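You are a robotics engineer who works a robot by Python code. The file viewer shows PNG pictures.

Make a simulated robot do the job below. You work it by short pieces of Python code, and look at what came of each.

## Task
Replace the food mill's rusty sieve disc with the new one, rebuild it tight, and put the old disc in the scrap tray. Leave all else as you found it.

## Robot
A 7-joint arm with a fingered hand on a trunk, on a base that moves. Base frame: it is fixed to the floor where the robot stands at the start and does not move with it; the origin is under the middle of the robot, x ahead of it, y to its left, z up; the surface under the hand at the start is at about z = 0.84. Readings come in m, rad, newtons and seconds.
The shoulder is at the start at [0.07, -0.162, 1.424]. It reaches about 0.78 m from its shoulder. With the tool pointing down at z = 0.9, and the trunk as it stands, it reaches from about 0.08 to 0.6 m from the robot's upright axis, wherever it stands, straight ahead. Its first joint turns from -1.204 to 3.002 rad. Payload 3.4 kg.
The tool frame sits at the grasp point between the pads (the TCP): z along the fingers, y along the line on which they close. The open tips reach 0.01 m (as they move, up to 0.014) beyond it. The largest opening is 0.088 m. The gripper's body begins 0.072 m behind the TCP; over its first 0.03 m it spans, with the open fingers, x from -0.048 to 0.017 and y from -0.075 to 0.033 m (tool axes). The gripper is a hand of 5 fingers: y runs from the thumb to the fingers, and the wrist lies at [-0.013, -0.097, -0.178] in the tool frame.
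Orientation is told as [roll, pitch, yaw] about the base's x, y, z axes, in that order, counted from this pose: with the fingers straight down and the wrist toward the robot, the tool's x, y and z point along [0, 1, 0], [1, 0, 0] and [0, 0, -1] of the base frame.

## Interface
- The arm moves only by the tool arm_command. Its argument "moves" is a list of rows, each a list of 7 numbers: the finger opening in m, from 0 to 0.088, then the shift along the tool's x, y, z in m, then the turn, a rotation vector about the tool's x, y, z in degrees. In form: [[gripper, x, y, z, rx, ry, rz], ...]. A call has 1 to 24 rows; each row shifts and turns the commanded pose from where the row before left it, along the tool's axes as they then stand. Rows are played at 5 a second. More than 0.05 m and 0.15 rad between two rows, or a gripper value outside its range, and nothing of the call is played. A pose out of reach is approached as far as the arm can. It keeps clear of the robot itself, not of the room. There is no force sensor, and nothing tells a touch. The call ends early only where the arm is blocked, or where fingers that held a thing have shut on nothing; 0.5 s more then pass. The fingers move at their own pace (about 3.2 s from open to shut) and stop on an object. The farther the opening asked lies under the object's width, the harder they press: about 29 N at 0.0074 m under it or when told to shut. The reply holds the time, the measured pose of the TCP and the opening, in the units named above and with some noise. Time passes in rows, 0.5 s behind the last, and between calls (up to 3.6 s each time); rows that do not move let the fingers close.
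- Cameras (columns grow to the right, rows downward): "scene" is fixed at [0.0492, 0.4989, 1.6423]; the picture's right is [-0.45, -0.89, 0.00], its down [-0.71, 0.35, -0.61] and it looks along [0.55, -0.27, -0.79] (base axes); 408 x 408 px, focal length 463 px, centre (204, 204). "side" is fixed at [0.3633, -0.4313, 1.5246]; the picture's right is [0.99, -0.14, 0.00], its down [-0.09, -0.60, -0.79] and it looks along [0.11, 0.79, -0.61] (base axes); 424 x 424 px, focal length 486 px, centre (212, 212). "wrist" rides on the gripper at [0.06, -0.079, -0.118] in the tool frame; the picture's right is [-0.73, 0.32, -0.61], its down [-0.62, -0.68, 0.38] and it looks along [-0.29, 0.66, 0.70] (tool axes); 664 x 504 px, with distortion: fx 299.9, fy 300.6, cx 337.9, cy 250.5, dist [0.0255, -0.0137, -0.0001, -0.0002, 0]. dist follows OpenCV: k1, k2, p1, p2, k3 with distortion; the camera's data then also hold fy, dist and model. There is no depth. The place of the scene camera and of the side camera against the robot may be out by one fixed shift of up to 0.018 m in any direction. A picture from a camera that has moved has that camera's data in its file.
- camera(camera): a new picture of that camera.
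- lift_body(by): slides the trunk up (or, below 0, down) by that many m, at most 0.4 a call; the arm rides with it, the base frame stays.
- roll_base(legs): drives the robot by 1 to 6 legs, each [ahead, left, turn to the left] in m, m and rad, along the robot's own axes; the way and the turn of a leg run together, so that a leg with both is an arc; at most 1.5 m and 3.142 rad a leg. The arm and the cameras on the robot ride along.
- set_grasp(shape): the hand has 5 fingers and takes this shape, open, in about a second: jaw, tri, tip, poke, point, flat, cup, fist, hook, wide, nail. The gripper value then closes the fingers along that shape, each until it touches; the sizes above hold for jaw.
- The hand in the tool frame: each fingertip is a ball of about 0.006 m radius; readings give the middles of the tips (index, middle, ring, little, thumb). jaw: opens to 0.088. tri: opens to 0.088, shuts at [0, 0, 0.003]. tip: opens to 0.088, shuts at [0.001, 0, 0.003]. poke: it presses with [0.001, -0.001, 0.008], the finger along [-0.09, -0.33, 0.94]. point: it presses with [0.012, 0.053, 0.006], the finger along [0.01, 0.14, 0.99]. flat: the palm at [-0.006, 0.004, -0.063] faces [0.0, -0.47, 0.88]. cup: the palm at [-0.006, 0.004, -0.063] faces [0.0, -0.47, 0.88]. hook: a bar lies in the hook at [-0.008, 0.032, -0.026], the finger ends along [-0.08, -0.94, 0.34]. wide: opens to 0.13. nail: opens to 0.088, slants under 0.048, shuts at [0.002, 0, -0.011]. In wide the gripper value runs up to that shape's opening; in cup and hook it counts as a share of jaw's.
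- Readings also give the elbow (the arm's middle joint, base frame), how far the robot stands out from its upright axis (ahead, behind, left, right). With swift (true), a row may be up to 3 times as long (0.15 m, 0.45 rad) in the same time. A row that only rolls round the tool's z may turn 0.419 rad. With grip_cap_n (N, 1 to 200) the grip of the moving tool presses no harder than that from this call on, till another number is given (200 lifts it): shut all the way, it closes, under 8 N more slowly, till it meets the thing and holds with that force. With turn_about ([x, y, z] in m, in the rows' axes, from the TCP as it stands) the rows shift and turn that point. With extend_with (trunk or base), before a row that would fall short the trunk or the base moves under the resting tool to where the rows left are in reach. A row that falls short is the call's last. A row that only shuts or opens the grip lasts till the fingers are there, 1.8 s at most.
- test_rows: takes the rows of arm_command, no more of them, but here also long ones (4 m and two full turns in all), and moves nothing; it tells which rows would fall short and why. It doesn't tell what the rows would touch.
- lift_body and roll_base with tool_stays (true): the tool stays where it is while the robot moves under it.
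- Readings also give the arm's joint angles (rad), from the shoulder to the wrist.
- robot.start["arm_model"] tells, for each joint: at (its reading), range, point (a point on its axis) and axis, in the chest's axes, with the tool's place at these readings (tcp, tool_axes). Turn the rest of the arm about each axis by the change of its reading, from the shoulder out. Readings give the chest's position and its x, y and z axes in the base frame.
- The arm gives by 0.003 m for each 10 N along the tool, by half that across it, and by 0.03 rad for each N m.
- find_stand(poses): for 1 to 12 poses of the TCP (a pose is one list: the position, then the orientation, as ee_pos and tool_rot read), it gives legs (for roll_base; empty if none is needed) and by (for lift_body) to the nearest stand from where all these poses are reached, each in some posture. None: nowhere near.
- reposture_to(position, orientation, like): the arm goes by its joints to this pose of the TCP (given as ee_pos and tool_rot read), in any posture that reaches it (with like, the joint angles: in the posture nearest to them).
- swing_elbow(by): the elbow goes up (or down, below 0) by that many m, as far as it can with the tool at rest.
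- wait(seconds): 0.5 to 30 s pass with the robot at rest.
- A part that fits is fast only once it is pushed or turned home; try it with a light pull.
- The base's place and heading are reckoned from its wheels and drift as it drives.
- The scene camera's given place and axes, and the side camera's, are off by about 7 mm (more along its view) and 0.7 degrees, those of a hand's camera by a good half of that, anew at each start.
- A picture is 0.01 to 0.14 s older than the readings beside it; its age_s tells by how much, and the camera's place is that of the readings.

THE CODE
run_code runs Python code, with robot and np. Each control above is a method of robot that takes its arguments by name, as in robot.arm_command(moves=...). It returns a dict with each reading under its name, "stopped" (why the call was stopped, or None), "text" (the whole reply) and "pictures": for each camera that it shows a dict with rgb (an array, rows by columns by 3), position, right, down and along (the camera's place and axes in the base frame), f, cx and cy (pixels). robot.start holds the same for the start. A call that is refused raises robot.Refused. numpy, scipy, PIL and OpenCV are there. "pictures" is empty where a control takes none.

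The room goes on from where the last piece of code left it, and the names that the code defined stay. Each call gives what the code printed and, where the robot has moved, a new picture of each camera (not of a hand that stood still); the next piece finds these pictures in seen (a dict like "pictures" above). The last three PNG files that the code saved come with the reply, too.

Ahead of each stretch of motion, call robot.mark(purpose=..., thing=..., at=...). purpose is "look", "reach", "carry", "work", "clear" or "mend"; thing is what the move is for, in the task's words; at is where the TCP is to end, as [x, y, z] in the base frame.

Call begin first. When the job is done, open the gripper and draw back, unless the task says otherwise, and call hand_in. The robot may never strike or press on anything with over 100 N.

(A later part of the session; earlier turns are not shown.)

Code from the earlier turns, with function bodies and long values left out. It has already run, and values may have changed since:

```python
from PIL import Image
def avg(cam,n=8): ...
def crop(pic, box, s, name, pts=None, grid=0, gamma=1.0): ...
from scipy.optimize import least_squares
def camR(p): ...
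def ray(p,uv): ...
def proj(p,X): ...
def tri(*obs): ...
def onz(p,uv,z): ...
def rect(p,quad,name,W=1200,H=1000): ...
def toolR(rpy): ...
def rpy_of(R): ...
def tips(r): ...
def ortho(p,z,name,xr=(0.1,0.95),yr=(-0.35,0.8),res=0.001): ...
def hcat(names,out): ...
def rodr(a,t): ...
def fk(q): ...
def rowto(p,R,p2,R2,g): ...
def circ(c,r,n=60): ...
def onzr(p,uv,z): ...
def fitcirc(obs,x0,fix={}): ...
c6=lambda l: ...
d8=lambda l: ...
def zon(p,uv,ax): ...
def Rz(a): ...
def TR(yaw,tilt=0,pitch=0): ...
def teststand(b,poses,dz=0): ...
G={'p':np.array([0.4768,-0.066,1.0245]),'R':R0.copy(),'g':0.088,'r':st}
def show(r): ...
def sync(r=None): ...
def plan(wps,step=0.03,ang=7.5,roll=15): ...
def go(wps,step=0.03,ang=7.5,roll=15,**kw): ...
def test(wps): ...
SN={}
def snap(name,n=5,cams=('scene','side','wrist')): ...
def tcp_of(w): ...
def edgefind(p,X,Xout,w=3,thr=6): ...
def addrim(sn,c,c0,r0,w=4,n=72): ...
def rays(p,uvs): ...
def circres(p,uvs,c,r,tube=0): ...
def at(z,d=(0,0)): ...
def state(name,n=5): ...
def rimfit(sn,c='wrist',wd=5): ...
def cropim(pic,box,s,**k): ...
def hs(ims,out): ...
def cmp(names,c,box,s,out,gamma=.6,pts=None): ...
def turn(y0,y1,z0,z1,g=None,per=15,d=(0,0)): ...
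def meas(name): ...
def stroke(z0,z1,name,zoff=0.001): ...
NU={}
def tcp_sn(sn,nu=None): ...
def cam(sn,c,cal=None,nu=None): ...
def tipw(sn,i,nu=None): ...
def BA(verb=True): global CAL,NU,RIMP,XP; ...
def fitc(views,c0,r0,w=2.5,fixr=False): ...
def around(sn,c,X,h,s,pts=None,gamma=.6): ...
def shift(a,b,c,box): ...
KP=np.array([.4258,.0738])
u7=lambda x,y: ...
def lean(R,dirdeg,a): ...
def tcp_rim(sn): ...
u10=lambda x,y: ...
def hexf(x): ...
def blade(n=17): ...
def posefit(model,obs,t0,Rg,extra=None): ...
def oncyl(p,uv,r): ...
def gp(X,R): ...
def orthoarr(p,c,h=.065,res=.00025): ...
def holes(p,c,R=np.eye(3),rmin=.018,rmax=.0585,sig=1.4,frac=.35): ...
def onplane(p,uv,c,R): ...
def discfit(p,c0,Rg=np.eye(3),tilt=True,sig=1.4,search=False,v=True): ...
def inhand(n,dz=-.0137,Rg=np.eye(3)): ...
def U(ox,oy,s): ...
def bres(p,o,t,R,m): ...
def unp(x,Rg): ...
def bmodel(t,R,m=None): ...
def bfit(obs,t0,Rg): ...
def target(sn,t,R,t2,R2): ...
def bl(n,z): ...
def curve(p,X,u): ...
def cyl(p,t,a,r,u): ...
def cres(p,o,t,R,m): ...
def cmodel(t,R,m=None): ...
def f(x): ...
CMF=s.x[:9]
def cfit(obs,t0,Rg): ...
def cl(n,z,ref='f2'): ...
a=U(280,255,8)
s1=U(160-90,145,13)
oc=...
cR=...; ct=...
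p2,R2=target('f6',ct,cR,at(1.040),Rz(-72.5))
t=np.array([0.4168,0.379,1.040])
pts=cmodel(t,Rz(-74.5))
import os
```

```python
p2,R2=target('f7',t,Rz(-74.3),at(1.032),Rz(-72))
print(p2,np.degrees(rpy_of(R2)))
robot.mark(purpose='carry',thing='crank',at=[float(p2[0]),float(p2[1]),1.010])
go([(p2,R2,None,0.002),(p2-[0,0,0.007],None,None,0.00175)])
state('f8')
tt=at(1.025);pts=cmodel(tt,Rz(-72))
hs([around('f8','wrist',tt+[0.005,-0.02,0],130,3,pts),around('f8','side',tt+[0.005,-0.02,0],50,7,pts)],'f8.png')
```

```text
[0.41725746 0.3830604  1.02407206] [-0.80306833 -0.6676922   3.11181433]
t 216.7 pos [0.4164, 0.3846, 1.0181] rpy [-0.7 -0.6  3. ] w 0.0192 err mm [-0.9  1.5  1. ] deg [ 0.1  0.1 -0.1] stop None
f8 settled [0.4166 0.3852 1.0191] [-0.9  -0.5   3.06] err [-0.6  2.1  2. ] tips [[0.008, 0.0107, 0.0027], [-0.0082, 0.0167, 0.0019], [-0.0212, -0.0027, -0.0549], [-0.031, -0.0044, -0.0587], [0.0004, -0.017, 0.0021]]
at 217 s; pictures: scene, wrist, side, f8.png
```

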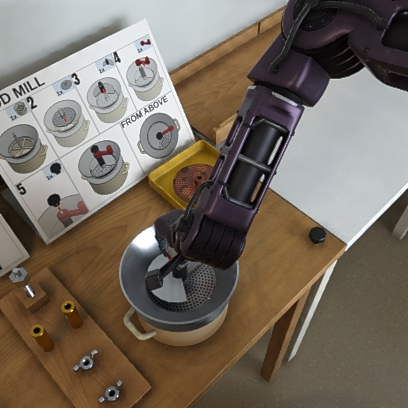

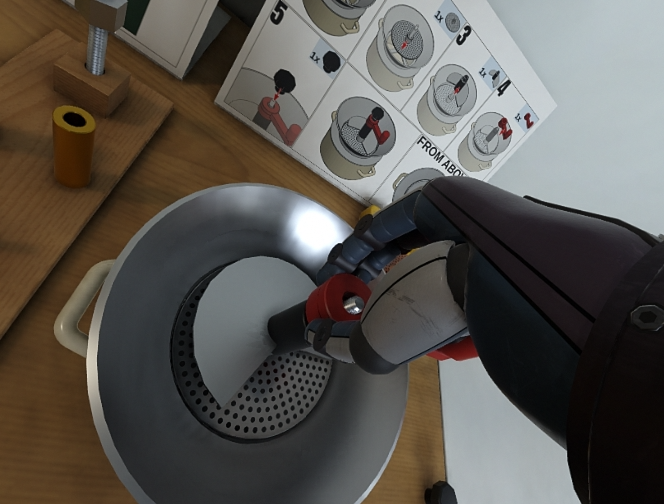

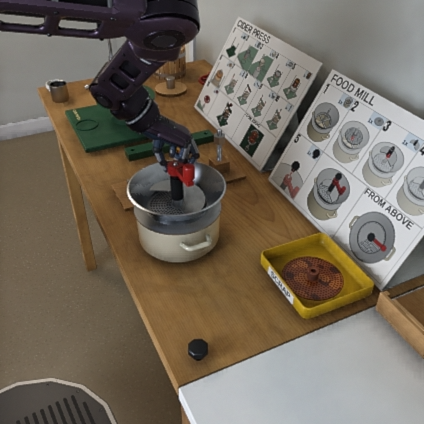

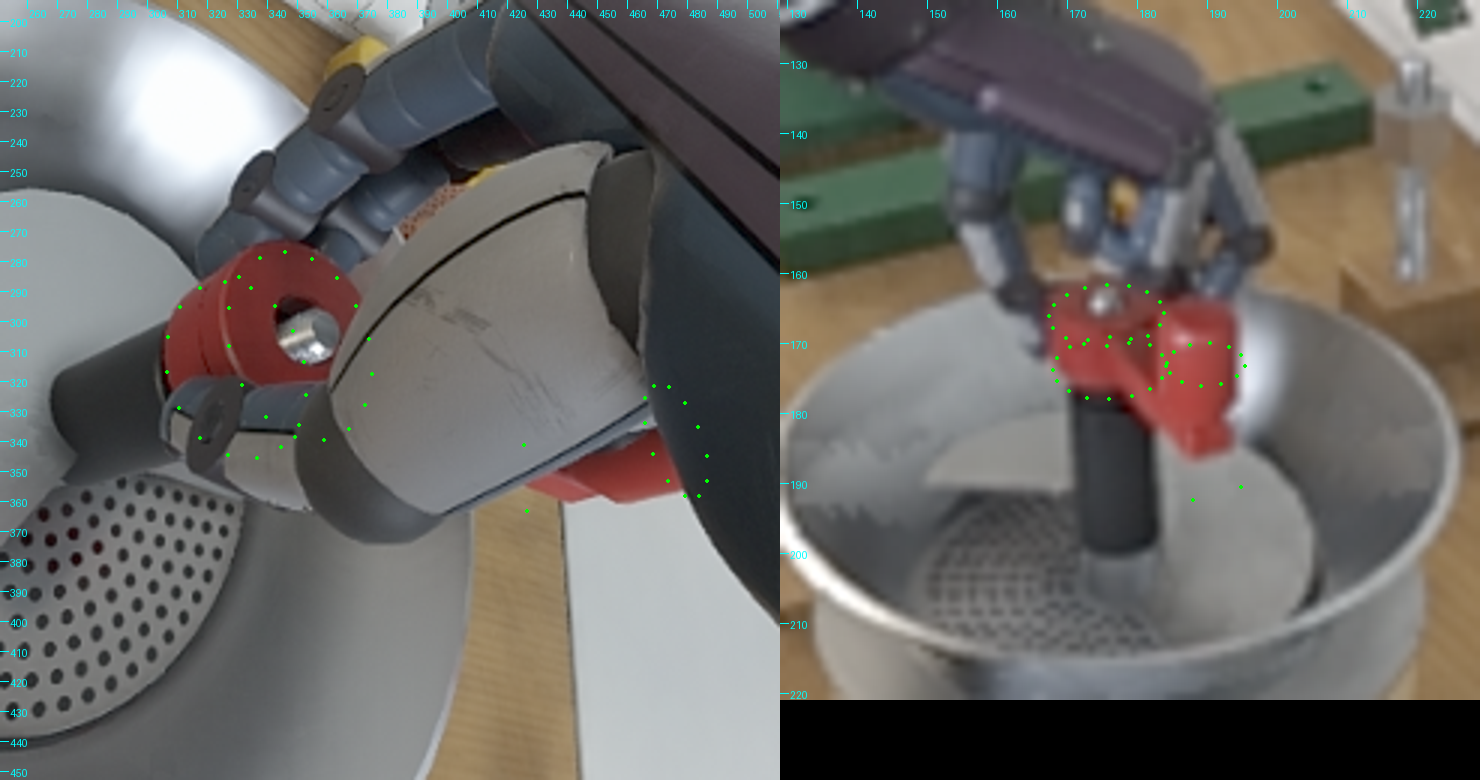

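```python
print(CMF)
hs([around('f8','wrist',tt+[0.0,0,-0.005],60,8),around('f8','side',tt+[0.005,-0.02,0],30,16)],'f8b.png')
hs([around('f7','scene',at(1.01),40,10),around('f8','scene',at(1.01),40,10)],'f8c.png')
```

```text
[0.01576133 0.0173395  0.06912704 0.0108657  0.0242386  0.07413881
 0.0069174  0.01291449 0.00998279]
at 217 s; pictures: f8b.png, f8c.png
```

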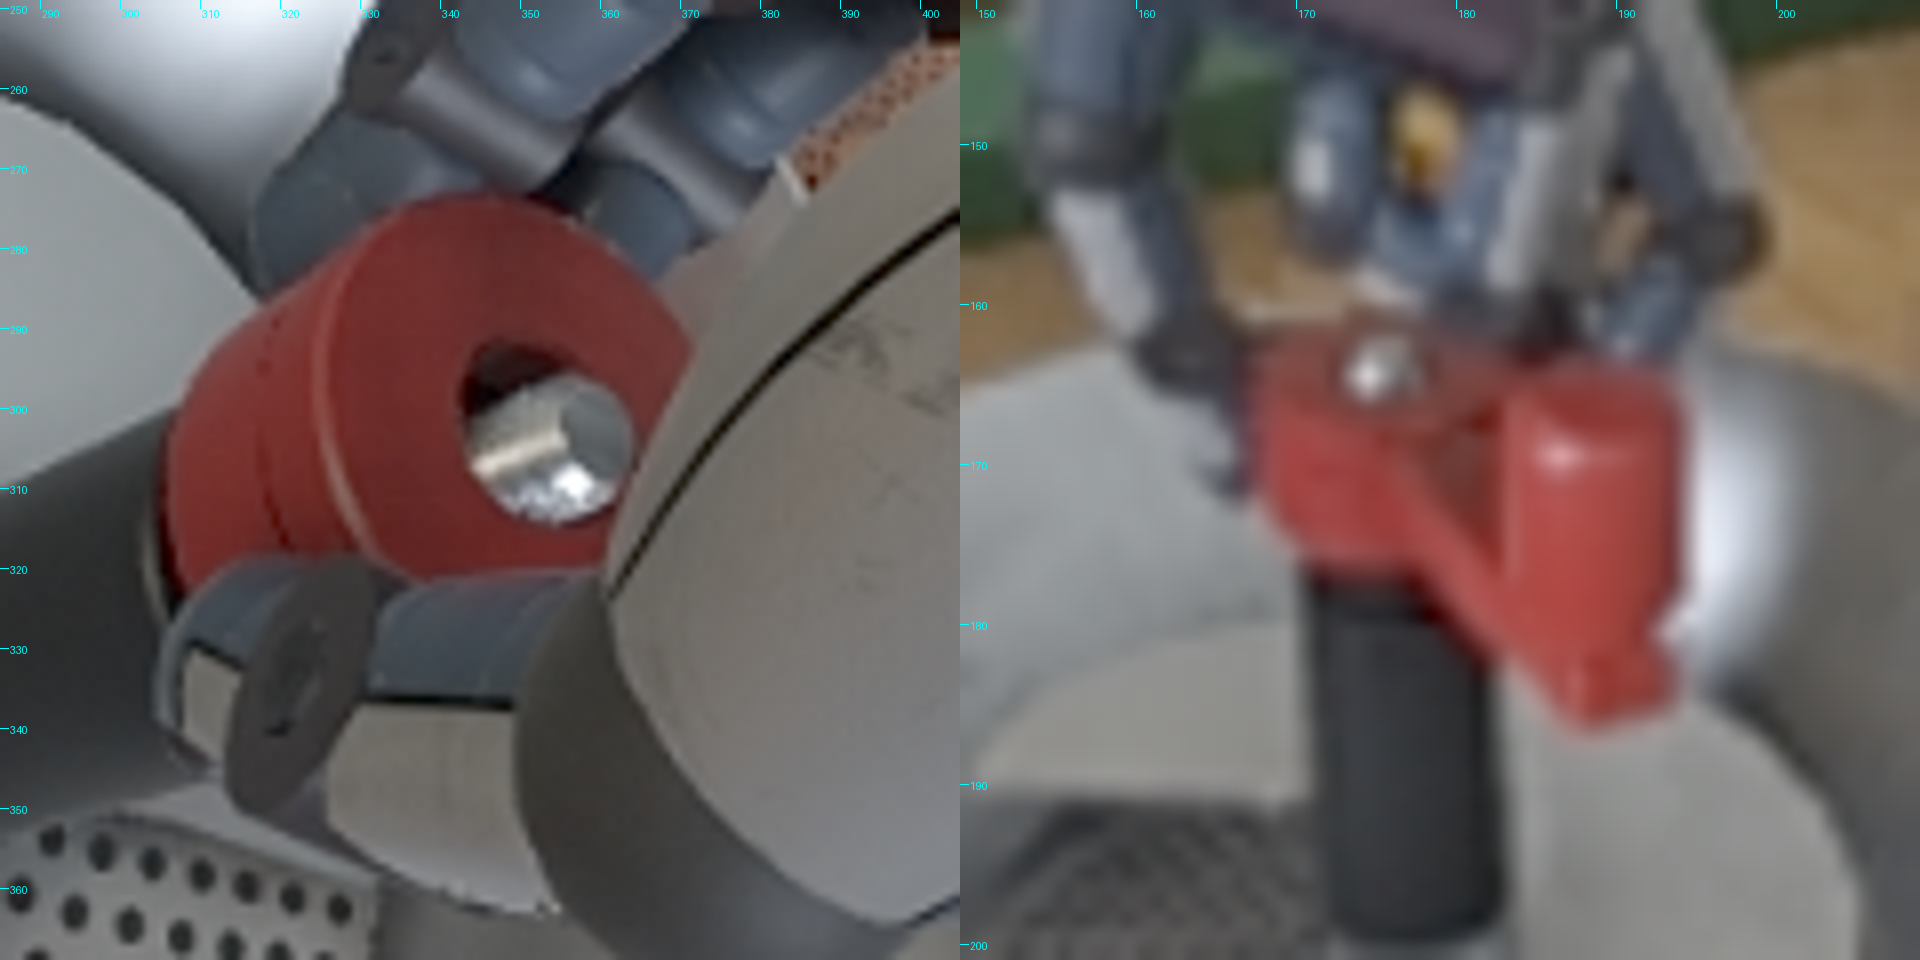

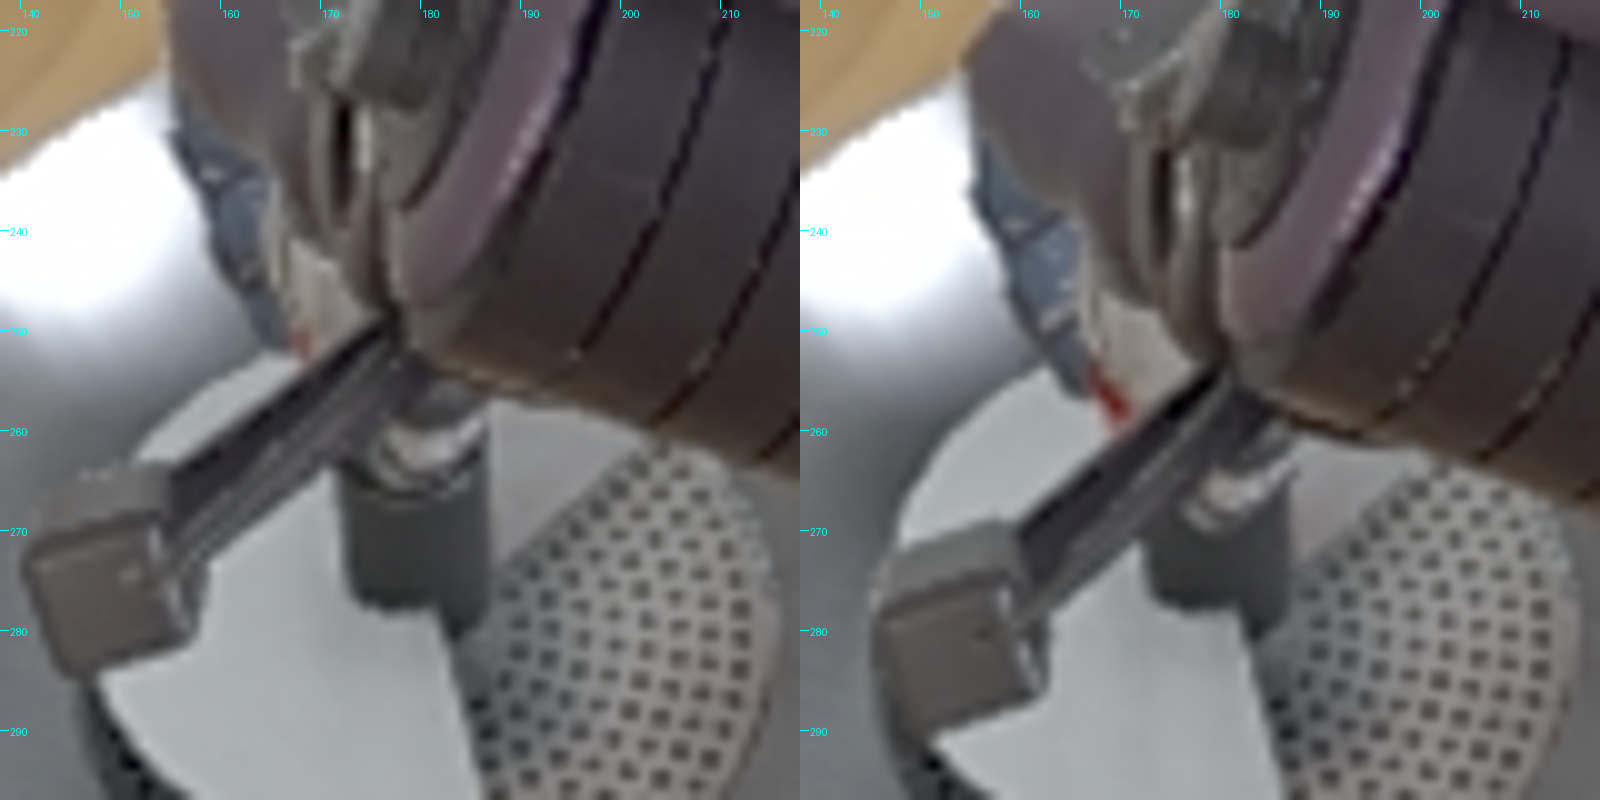

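```python
def org(sn,c,X,h):
    u=proj(cam(sn,c),X)[0].astype(int);return u[0]-h,u[1]-h
ow=org('f8','wrist',tt+[0,0,-0.005],60);os_=org('f8','side',tt+[0.005,-0.02,0],30);print(ow,os_)
for sn in('f7','f8'):
    NU.pop(sn,None)
    tr=tcp_rim(sn);print(sn,tr,tcp_sn(sn)[0]);NU[sn]=np.r_[tr-tcp_sn(sn)[0],0,0,0]
uw=U(*ow,8);us=U(os_[0]-60,os_[1],16)
obs=[(cam('f8','wrist'),dict(topc=uw((480,192),(560,210),(630,262),(690,345),(400,210),(340,290),(322,400),(340,500)),botc=uw((168,470),(180,410),(178,560)),hs=uw((260,308)))),
     (cam('f8','side'),dict(kc=us((1597,402)),ks=us((1503,500),(1693,500),(1687,590)),corner=us((1580,742)),botc=us((1370,572),(1300,560)),hs=us((1250,420))))]
t8,R8=cfit(obs,at(1.028),Rz(-72))
pts=np.vstack([cmodel(t8,R8),circ(at(1.031),0.004,12)])
hs([around('f8','wrist',tt+[0.005,-0.02,0],110,4,pts),around('f8','side',tt+[0.005,-0.02,0],30,14,pts)],'f8d.png')
```

```text
(np.int64(285), np.int64(249)) (np.int64(149), np.int64(141))
rim in f7 wrist [0.4178 0.3783 0.9795] inl 67 83
tcp by rim [0.417  0.384  1.0317] vs cmd [-0.3  1.  14.6]
f7 [0.41697058 0.38401913 1.03170679] [0.41758669 0.38413026 1.03239987]
rim in f8 wrist [0.417  0.3792 0.9786] inl 68 86
tcp by rim [0.4169 0.3842 1.0193] vs cmd [-0.4  1.2  2.2]
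f8 [0.41687929 0.38421999 1.01927637] [0.41661099 0.38520902 1.01905122]
crank [0.4163 0.3802 1.029 ] yaw -72.2 tilt [0.1 4.8] res 0.76
at 217 s; pictures: f8d.png
```

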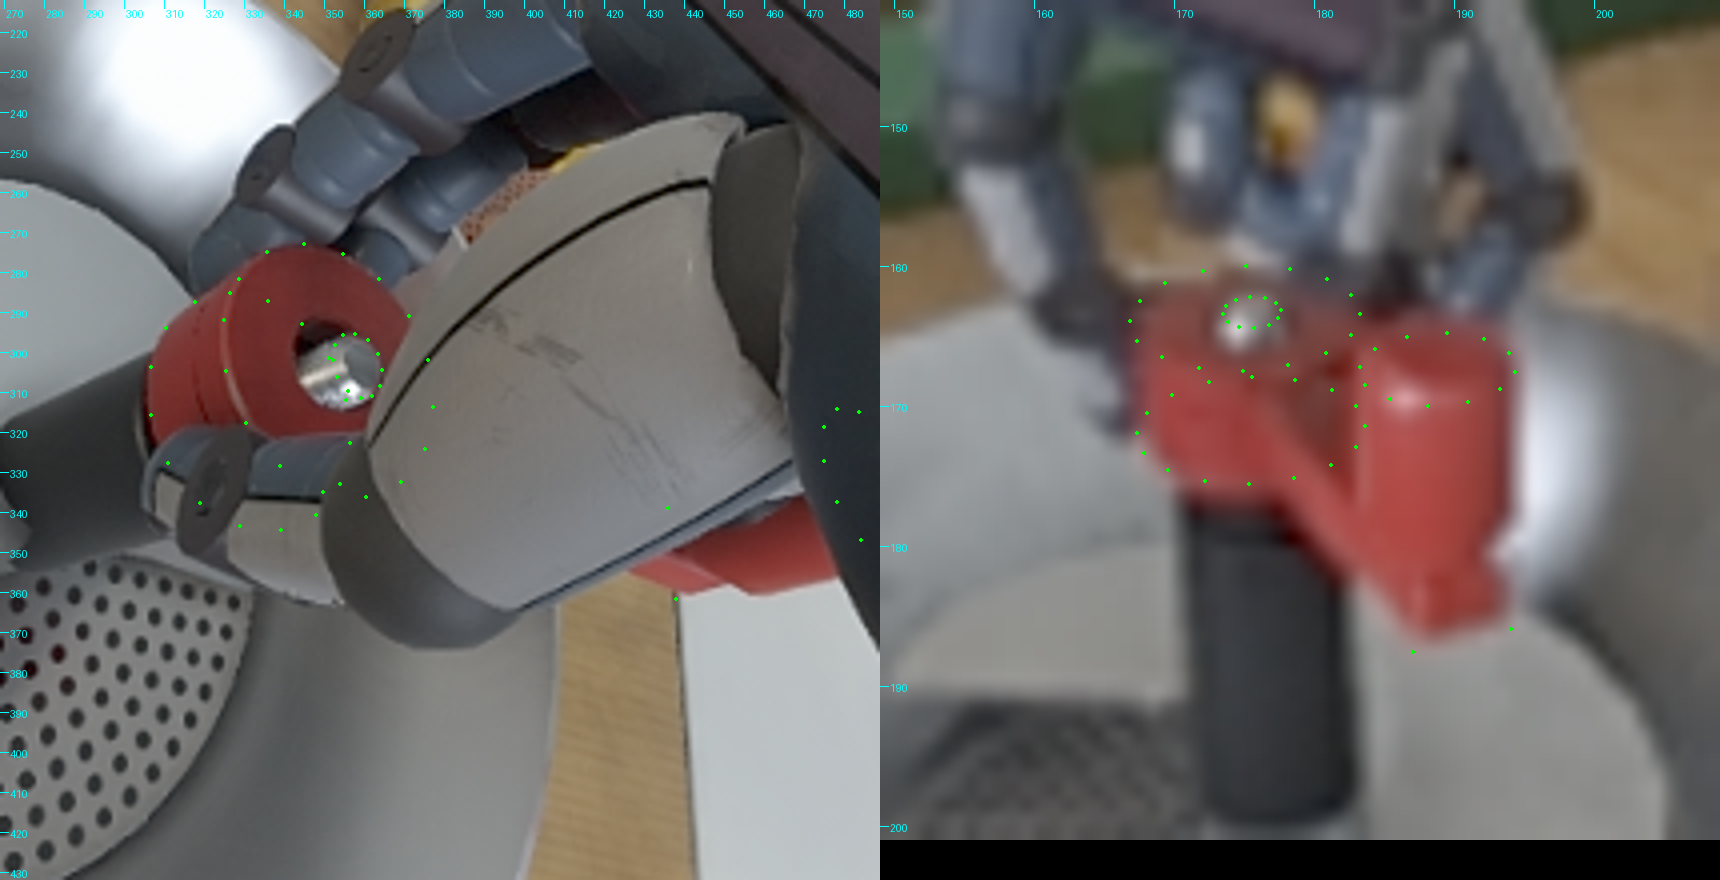

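```python
p=G['p']+[0.0007,-0.0016,0.001]
robot.mark(purpose='work',thing='crank',at=[float(p[0]),float(p[1]),1.010])
go([(p,None,None,0.0008)])
state('f9')
tr=tcp_rim('f9');NU['f9']=np.r_[tr-tcp_sn('f9')[0],0,0,0]
pts=np.vstack([cmodel(at(1.027),Rz(-72)),circ(at(1.031),0.004,12)])
hs([around('f9','wrist',tt+[0.005,-0.02,0],110,4,pts),around('f9','side',tt+[0.005,-0.02,0],30,14,pts)],'f9.png')
```

```text
t 217.6 pos [0.4173, 0.3827, 1.0166] rpy [-0.6 -0.5  3. ] w 0.0189 err mm [-0.7  1.2 -1.5] deg [ 0.2  0.2 -0.1] stop None
f9 settled [0.4168 0.384  1.019 ] [-0.86 -0.31  2.93] err [-1.2  2.5  1. ] tips [[0.008, 0.0107, 0.0027], [-0.0082, 0.0167, 0.0019], [-0.0212, -0.0027, -0.0549], [-0.031, -0.0044, -0.0587], [0.0004, -0.017, 0.0021]]
rim in f9 wrist [0.4171 0.3794 0.9796] inl 70 86
tcp by rim [0.4169 0.3828 1.0183] vs cmd [-1.   1.3  0.2]
at 218 s; pictures: scene, wrist, side, f9.png
```

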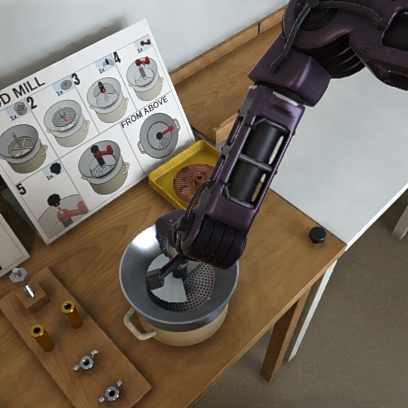

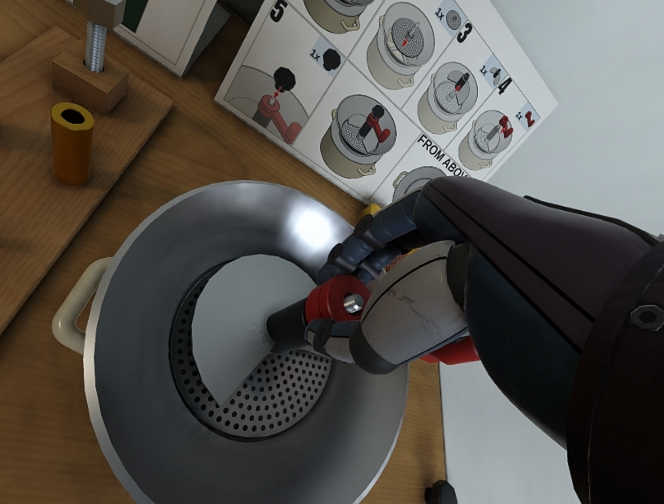

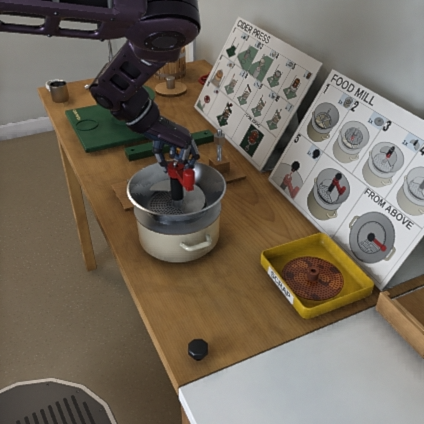

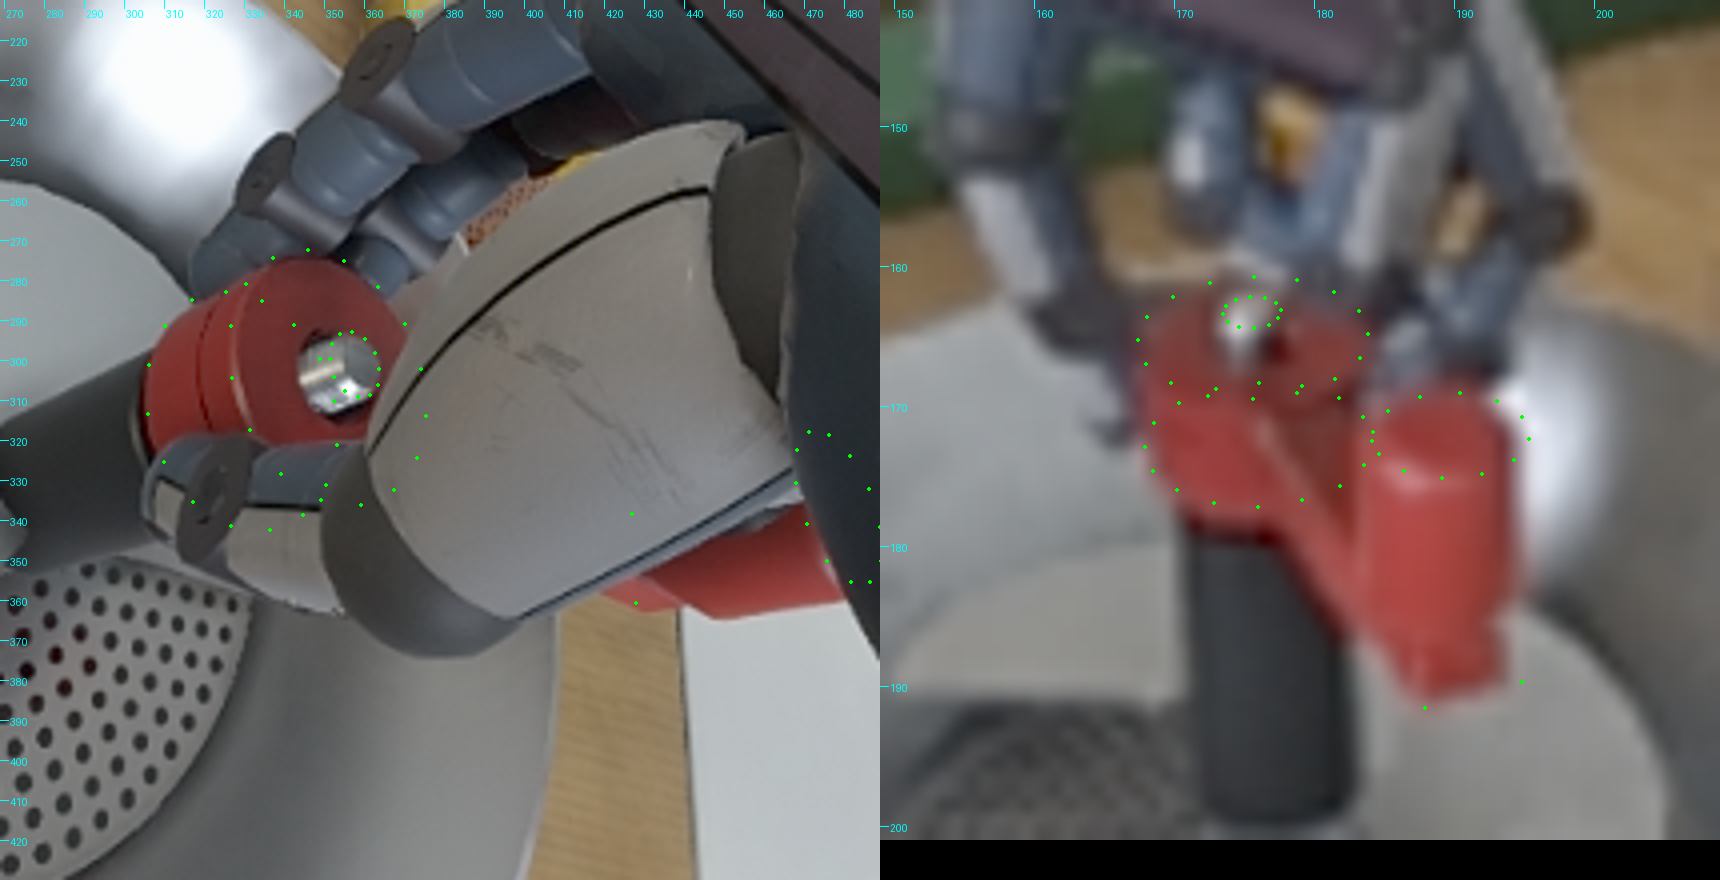

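```python
p=G['p']+[0.0002,0.0002,-0.0105]
robot.mark(purpose='work',thing='crank',at=[float(v) for v in p])
go([(p,None,None,0.0021)])
state('f10')
tr=tcp_rim('f10');NU['f10']=np.r_[tr-tcp_sn('f10')[0],0,0,0]
tt=at(1.018)
pts=np.vstack([cmodel(tt,Rz(-72)),circ(at(1.031),0.004,12)])
hs([around('f10','wrist',tt+[0.005,-0.02,0],100,3.5,pts),around('f10','side',tt+[0.005,-0.02,0],30,11,pts),around('kp0','side',tt+[0.005,-0.02,0],30,11,pts)],'f10.png')
```

```text
t 219.2 pos [0.4162, 0.3834, 1.0089] rpy [-0.6 -0.6  3. ] w 0.0202 err mm [-2.   1.7  1.3] deg [ 0.2  0.1 -0.1] stop None
f10 settled [0.4169 0.3835 1.0095] [-0.84 -0.43  3.01] err [-1.2  1.8  1.9] tips [[0.0065, 0.0111, 0.003], [-0.0082, 0.0167, 0.0019], [-0.0212, -0.0027, -0.0549], [-0.031, -0.0044, -0.0587], [0.0004, -0.017, 0.0021]]
rim in f10 wrist [0.4171 0.3789 0.978 ] inl 66 85
tcp by rim [0.417  0.3828 1.0103] vs cmd [-1.1  1.1  2.8]
at 219 s; pictures: scene, wrist, side
```

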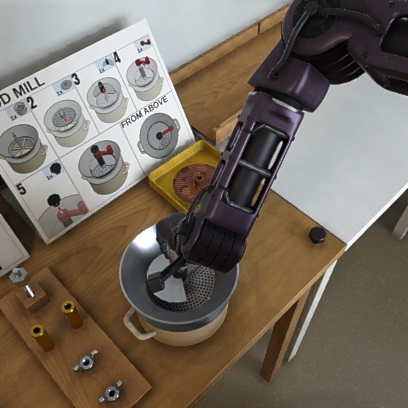

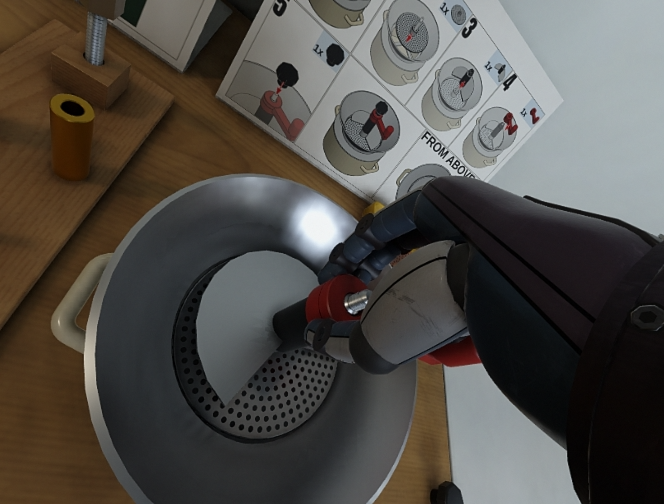

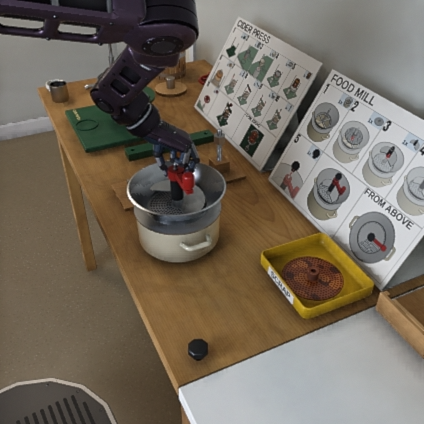

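View /workdir/runs/start0/f10.png

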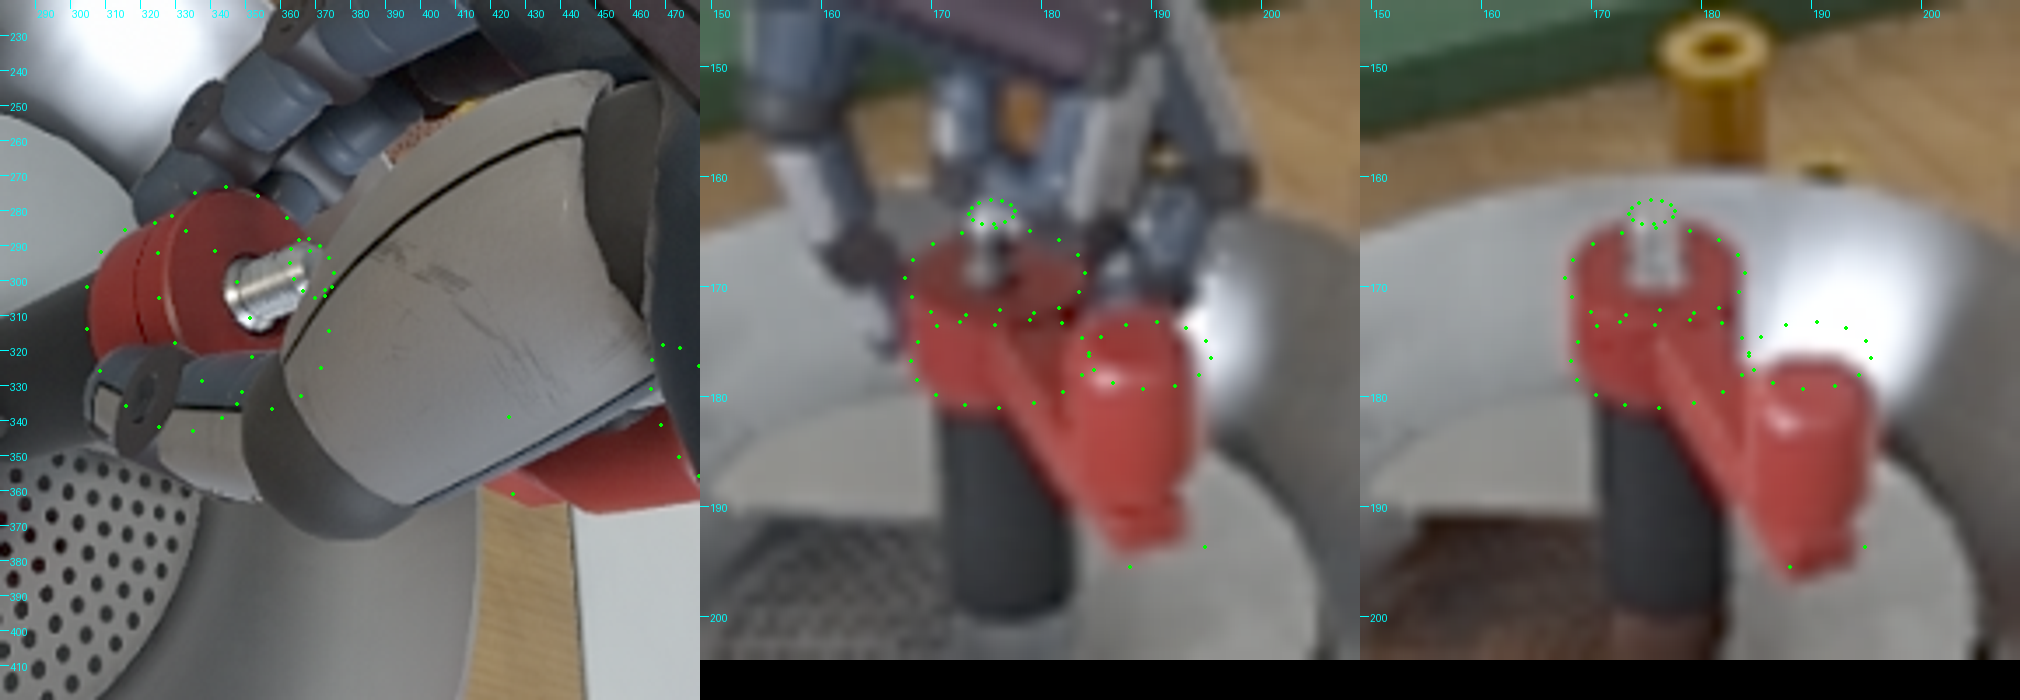

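```python
hs([around(s,'wrist',tt,50,5,pts) for s in ('c0','c1','c2','f10')],'f10b.png')
hs([around(s,'side',tt+[0.005,-0.02,0],28,8,pts) for s in ('start','kp0','c1','f10')],'f10c.png')
for s in ('c0','c1','c2','kp0','kp1','kp2','kp3','kup','k13','k0','k1'):print(s,SN[s]['p'].round(4),tcp_sn(s)[0].round(4),np.degrees(rpy_of(SN[s]['R'])).round(1),SN[s]['r']['width'],SN[s]['r']['shape'],SN[s]['r']['fingertips'])
```

```text
c0 [0.4172 0.3782 1.045 ] [0.418  0.3801 1.0459] [ 0.  0. 18.] 0.0509 tri [[0.0065, 0.0317, 0.0032], [-0.0069, 0.031, 0.0031], [-0.0207, -0.0066, -0.0475], [-0.0314, -0.0069, -0.0529], [-0.0009, -0.032, 0.0034]]
c1 [0.4172 0.3782 1.0125] [0.4164 0.3755 1.0134] [ 3.4  0.  18. ] 0.0226 tri [[0.008, 0.0189, 0.0029], [-0.0074, 0.0148, 0.0023], [-0.021, -0.0062, -0.05], [-0.0298, -0.0072, -0.0553], [0.0003, -0.0159, 0.0011]]
c2 [0.4172 0.3782 1.022 ] [0.417  0.3765 1.0204] [ 0.  0. 18.] 0.0205 tri [[0.008, 0.0177, 0.0033], [-0.0085, 0.0149, 0.0028], [-0.0215, -0.0036, -0.056], [-0.0314, -0.0048, -0.0589], [0.0006, -0.0174, 0.0022]]
kp0 [0.425 0.075 0.874] [0.4266 0.072  0.8774] [ 0.   0.  42.2] 0.0242 tri [[0.0077, 0.0174, 0.0029], [-0.0069, 0.0192, 0.0036], [-0.0202, -0.0039, -0.0551], [-0.0308, -0.0048, -0.0588], [-0.0002, -0.0214, 0.0034]]
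kp1 [0.4264 0.0718 0.8636] [0.427  0.0729 0.8638] [ 0.   0.  42.2] 0.0243 tri [[0.0077, 0.0174, 0.0029], [-0.0069, 0.0192, 0.0036], [-0.0202, -0.0039, -0.0551], [-0.0308, -0.0048, -0.0588], [-0.0002, -0.0214, 0.0034]]
kp2 [0.4264 0.0718 0.8611] [0.427  0.0736 0.8631] [ 0.   0.  42.2] 0.0243 tri [[0.0077, 0.0174, 0.0029], [-0.0069, 0.0192, 0.0036], [-0.0202, -0.0039, -0.0551], [-0.0308, -0.0048, -0.0588], [-0.0002, -0.0214, 0.0034]]
kp3 [0.4264 0.0718 0.8621] [0.4249 0.074  0.8622] [ 0.   0.  42.2] 0.0506 tri [[0.0089, 0.0314, 0.003], [-0.0069, 0.031, 0.0031], [-0.0209, -0.0053, -0.0483], [-0.0314, -0.0069, -0.0529], [-0.0009, -0.032, 0.0034]]
kup [0.4165 0.3792 1.09  ] [0.4183 0.3786 1.0916] [  0.    0.  177.2] 0.0244 tri [[0.0081, 0.018, 0.0041], [-0.0069, 0.0192, 0.0036], [-0.0202, -0.0039, -0.0551], [-0.0308, -0.0048, -0.0588], [-0.0002, -0.0214, 0.0034]]
k13 [0.4165 0.3792 1.0513] [0.4178 0.3789 1.0531] [  0.    0.  177.2] 0.025 tri [[0.0068, 0.0191, 0.0042], [-0.0083, 0.0194, 0.0038], [-0.0202, -0.0039, -0.0551], [-0.0308, -0.0048, -0.0588], [-0.0002, -0.0214, 0.0034]]
k0 [0.4165 0.3792 1.0445] [0.418  0.3778 1.0447] [  0.    0.  -47.8] 0.0489 tri [[0.0076, 0.0305, 0.0022], [-0.0068, 0.0313, 0.0027], [-0.0204, -0.0057, -0.0477], [-0.0303, -0.0073, -0.0522], [0.0, -0.0311, 0.0014]]
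k1 [0.4165 0.3792 1.043 ] [0.4164 0.38   1.0428] [  0.    0.  -47.8] 0.0252 tri [[0.0072, 0.02, 0.0029], [-0.0071, 0.0194, 0.0018], [-0.0209, -0.0056, -0.0509], [-0.0297, -0.0072, -0.056], [-0.0003, -0.021, 0.0021]]
at 219 s; pictures: f10b.png, f10c.png
```

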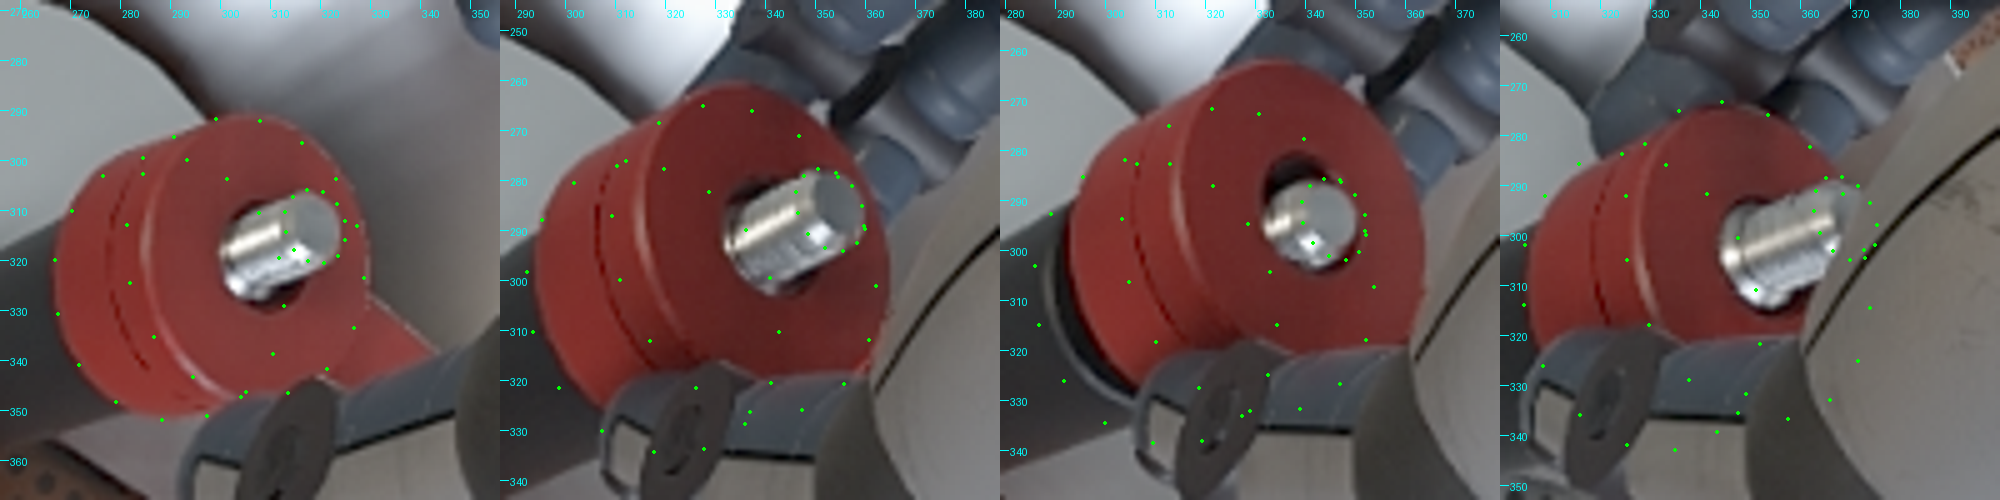

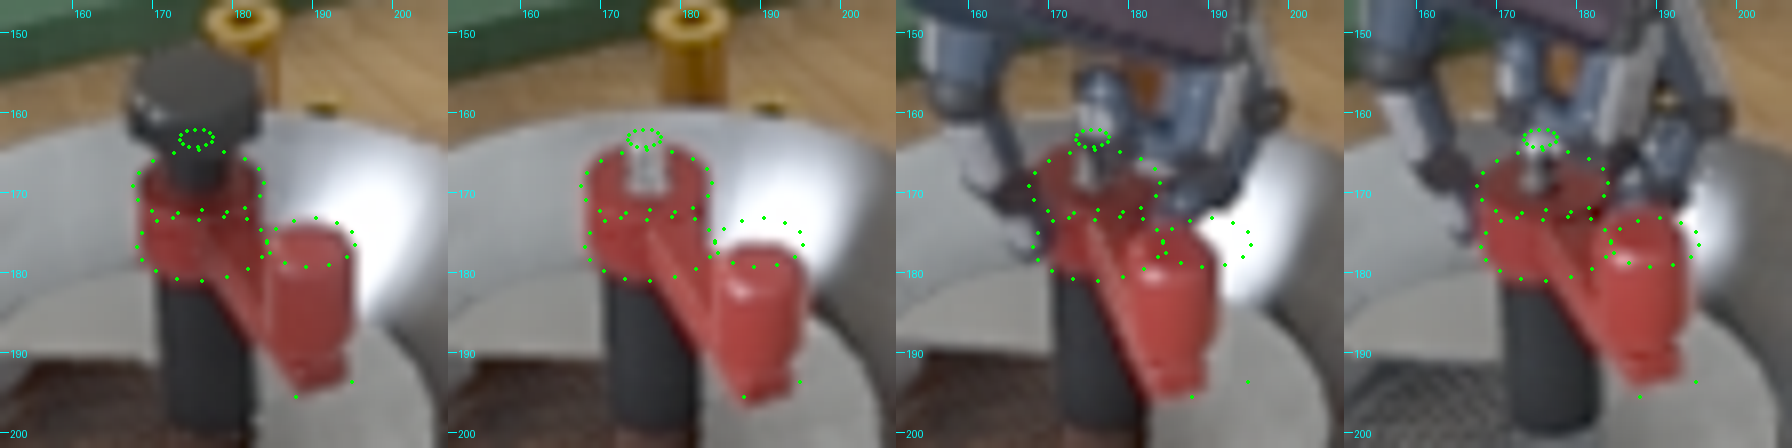

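```python
p=G['p'].copy()
robot.mark(purpose='clear',thing='crank',at=[float(p[0]),float(p[1]),1.062])
go([(None,None,0.05),([p[0],p[1],1.035],None,None,0.014),([p[0],p[1]-0.003,1.064],None,None,0.03)])
robot.mark(purpose='reach',thing='knob',at=[KP[0],KP[1],0.8635])
go([([0.424,0.22,1.064],TR(22),None,0.035),([KP[0],0.11,0.97],TR(38),None,0.035),([KP[0],KP[1],0.915],TR(42.45),None,0.025),([KP[0],KP[1],0.89],None,None,0.013)])
state('g0')
pts=np.vstack([circ([KP[0],KP[1],0.868],0.016,8)])
hs([around('g0','wrist',[KP[0],KP[1],0.865],70,5,pts),around('g0','side',[KP[0],KP[1],0.875],50,7,pts),around('g0','side',tt+[0.005,-0.02,0],30,11,cmodel(tt,Rz(-72)))],'g0.png')
```

```text
t 221.3 pos [0.4176, 0.381, 1.0633] rpy [-0.6 -0.5  3. ] w 0.0497 err mm [-0.6  2.3 -0.7] deg [ 0.2  0.2 -0.1] stop None
t 224.8 pos [0.4237, 0.0743, 0.8903] rpy [ 0.  -0.1 42.3] w 0.0497 err mm [-2.1  0.5  0.3] deg [ 0.1 -0.1 -0.2] stop None
g0 settled [0.4245 0.0744 0.8916] [7.00e-02 4.00e-02 4.23e+01] err [-1.3  0.6  1.6] tips [[0.0087, 0.0317, 0.0042], [-0.0085, 0.0312, 0.0031], [-0.0215, -0.0067, -0.047], [-0.0304, -0.0068, -0.0518], [0.0005, -0.0318, 0.0026]]
at 225 s; pictures: scene, wrist, side
```

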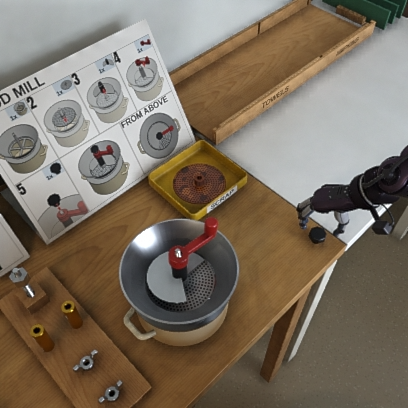

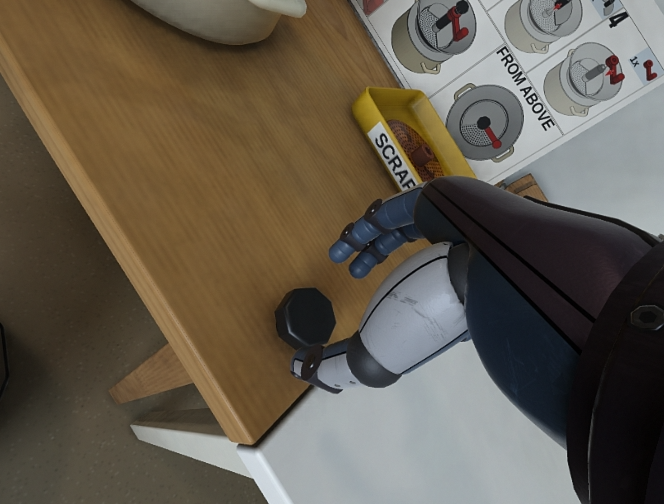

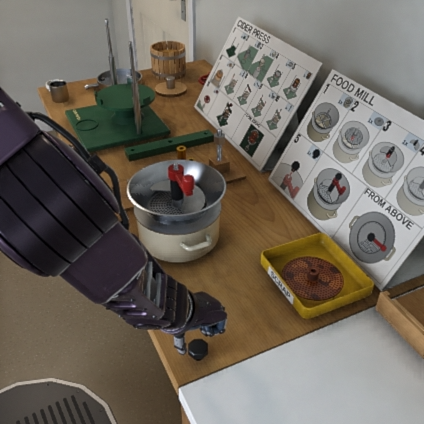

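```python
def octa(c,yaw,r=0.0162): 
    a=np.radians(yaw+22.5+45*np.arange(8));return np.array(c)+np.stack([r*np.cos(a),r*np.sin(a),0*a],1)
pts=octa([KP[0],KP[1],0.867],42.45)
hs([around(s,'wrist',[KP[0],KP[1],0.865],50,7,pts) for s in('g0','kp3')],'g0a.png')
hs([around(s,c,tt+[0.005,-0.015,-0.02],42,5) for c in ('side','scene') for s in('kp3','g0')],'g0b.png')
import time;time.sleep(1)
```

```text
at 225 s; pictures: g0a.png, g0b.png
```

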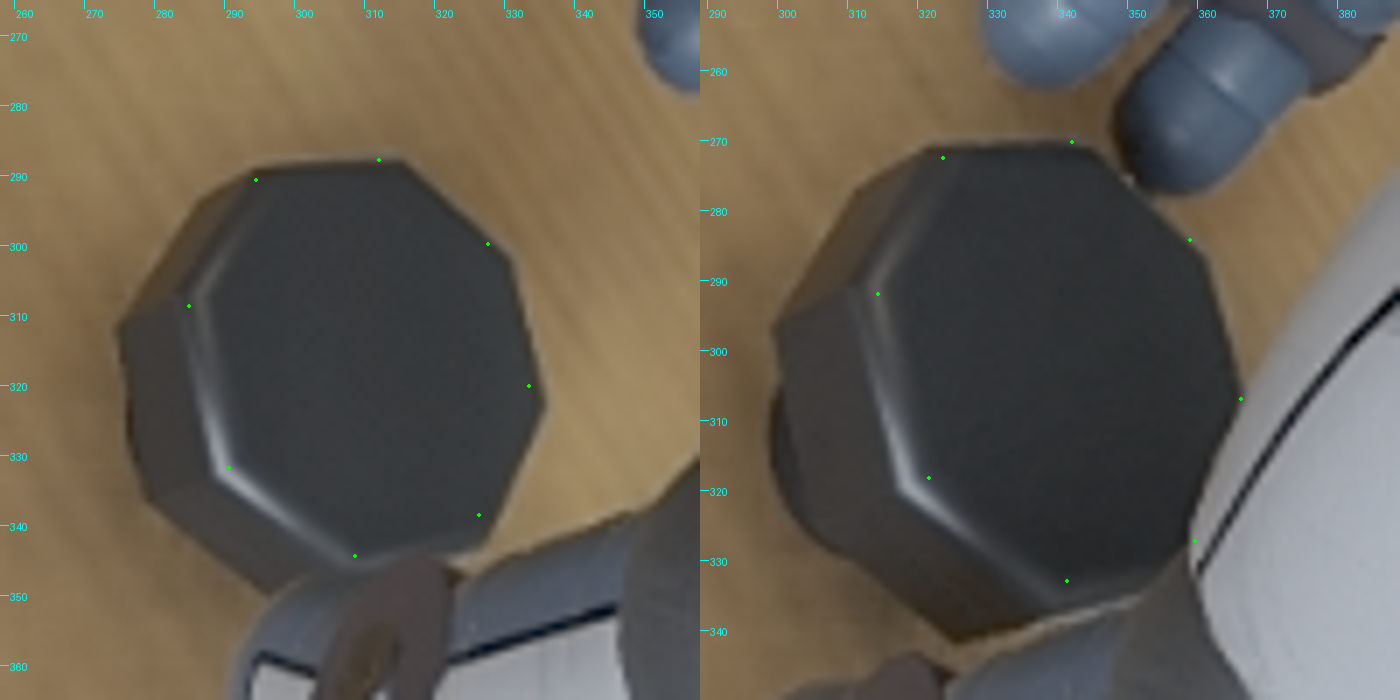

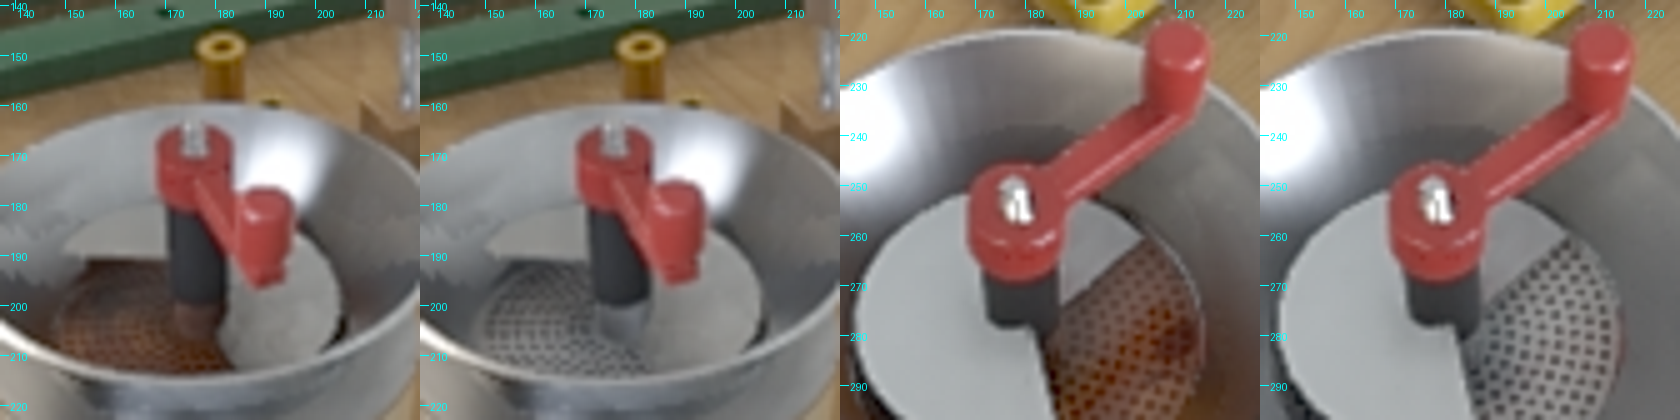

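```python
X=[KP[0],KP[1],0.865]
o1=org('g0','wrist',X,50);o2=org('kp3','wrist',X,50)
u1=U(*o1,7);u2=U(o2[0]-100,o2[1],7)
KO={'g0':(u1((253,168),(403,160),(510,258),(546,403),(487,543)),u1((115,327),(147,502),(198,200))),
    'kp3':(u2((927,147),(1088,145),(1208,260),(1243,410)),u2((772,328),(812,520),(857,190),(958,640)))}
def kres(p,o,c,yaw,r,h,rb):
    e=[]
    for u,P in((o[0],octa(c,yaw,r)),(o[1],octa(np.array(c)-[0,0,h],yaw,rb))):
        q=proj(p,P)
        for v in u:e.append(q[np.argmin(np.linalg.norm(q-v,axis=1))]-v)
    return np.concatenate(e)
f=lambda x:np.concatenate([kres(cam(s,'wrist'),KO[s],[x[2*i],x[2*i+1],0.867],x[4],x[5],x[6],x[7]) for i,s in enumerate(KO)])
s=least_squares(f,[KP[0],KP[1],KP[0],KP[1],42.45,.0165,.012,.017],x_scale=[.001]*4+[1]+[.001]*3);print(s.x.round(4),np.abs(s.fun).mean())
KM=s.x[5:]
for i,sn in enumerate(KO):
    t_,R_=tcp_sn(sn);d=np.r_[s.x[2*i:2*i+2],.867]-t_;print(sn,d.round(4),'tool',(R_.T@d).round(4))
cmp(['k1','k13','kup','kp2'],'wrist',(280,250,390,360),4,'g0c.png')
```

```text
[4.26200e-01 7.31000e-02 4.25100e-01 7.33000e-02 3.89679e+01 1.73000e-02
 1.04000e-02 1.78000e-02] 0.49986429224713014
g0 [ 0.0017 -0.0013 -0.0246] tool [-0.0021  0.0004  0.0246]
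kp3 [ 0.0002 -0.0007  0.0048] tool [-0.0006 -0.0003 -0.0048]
at 225 s; pictures: g0c.png
```

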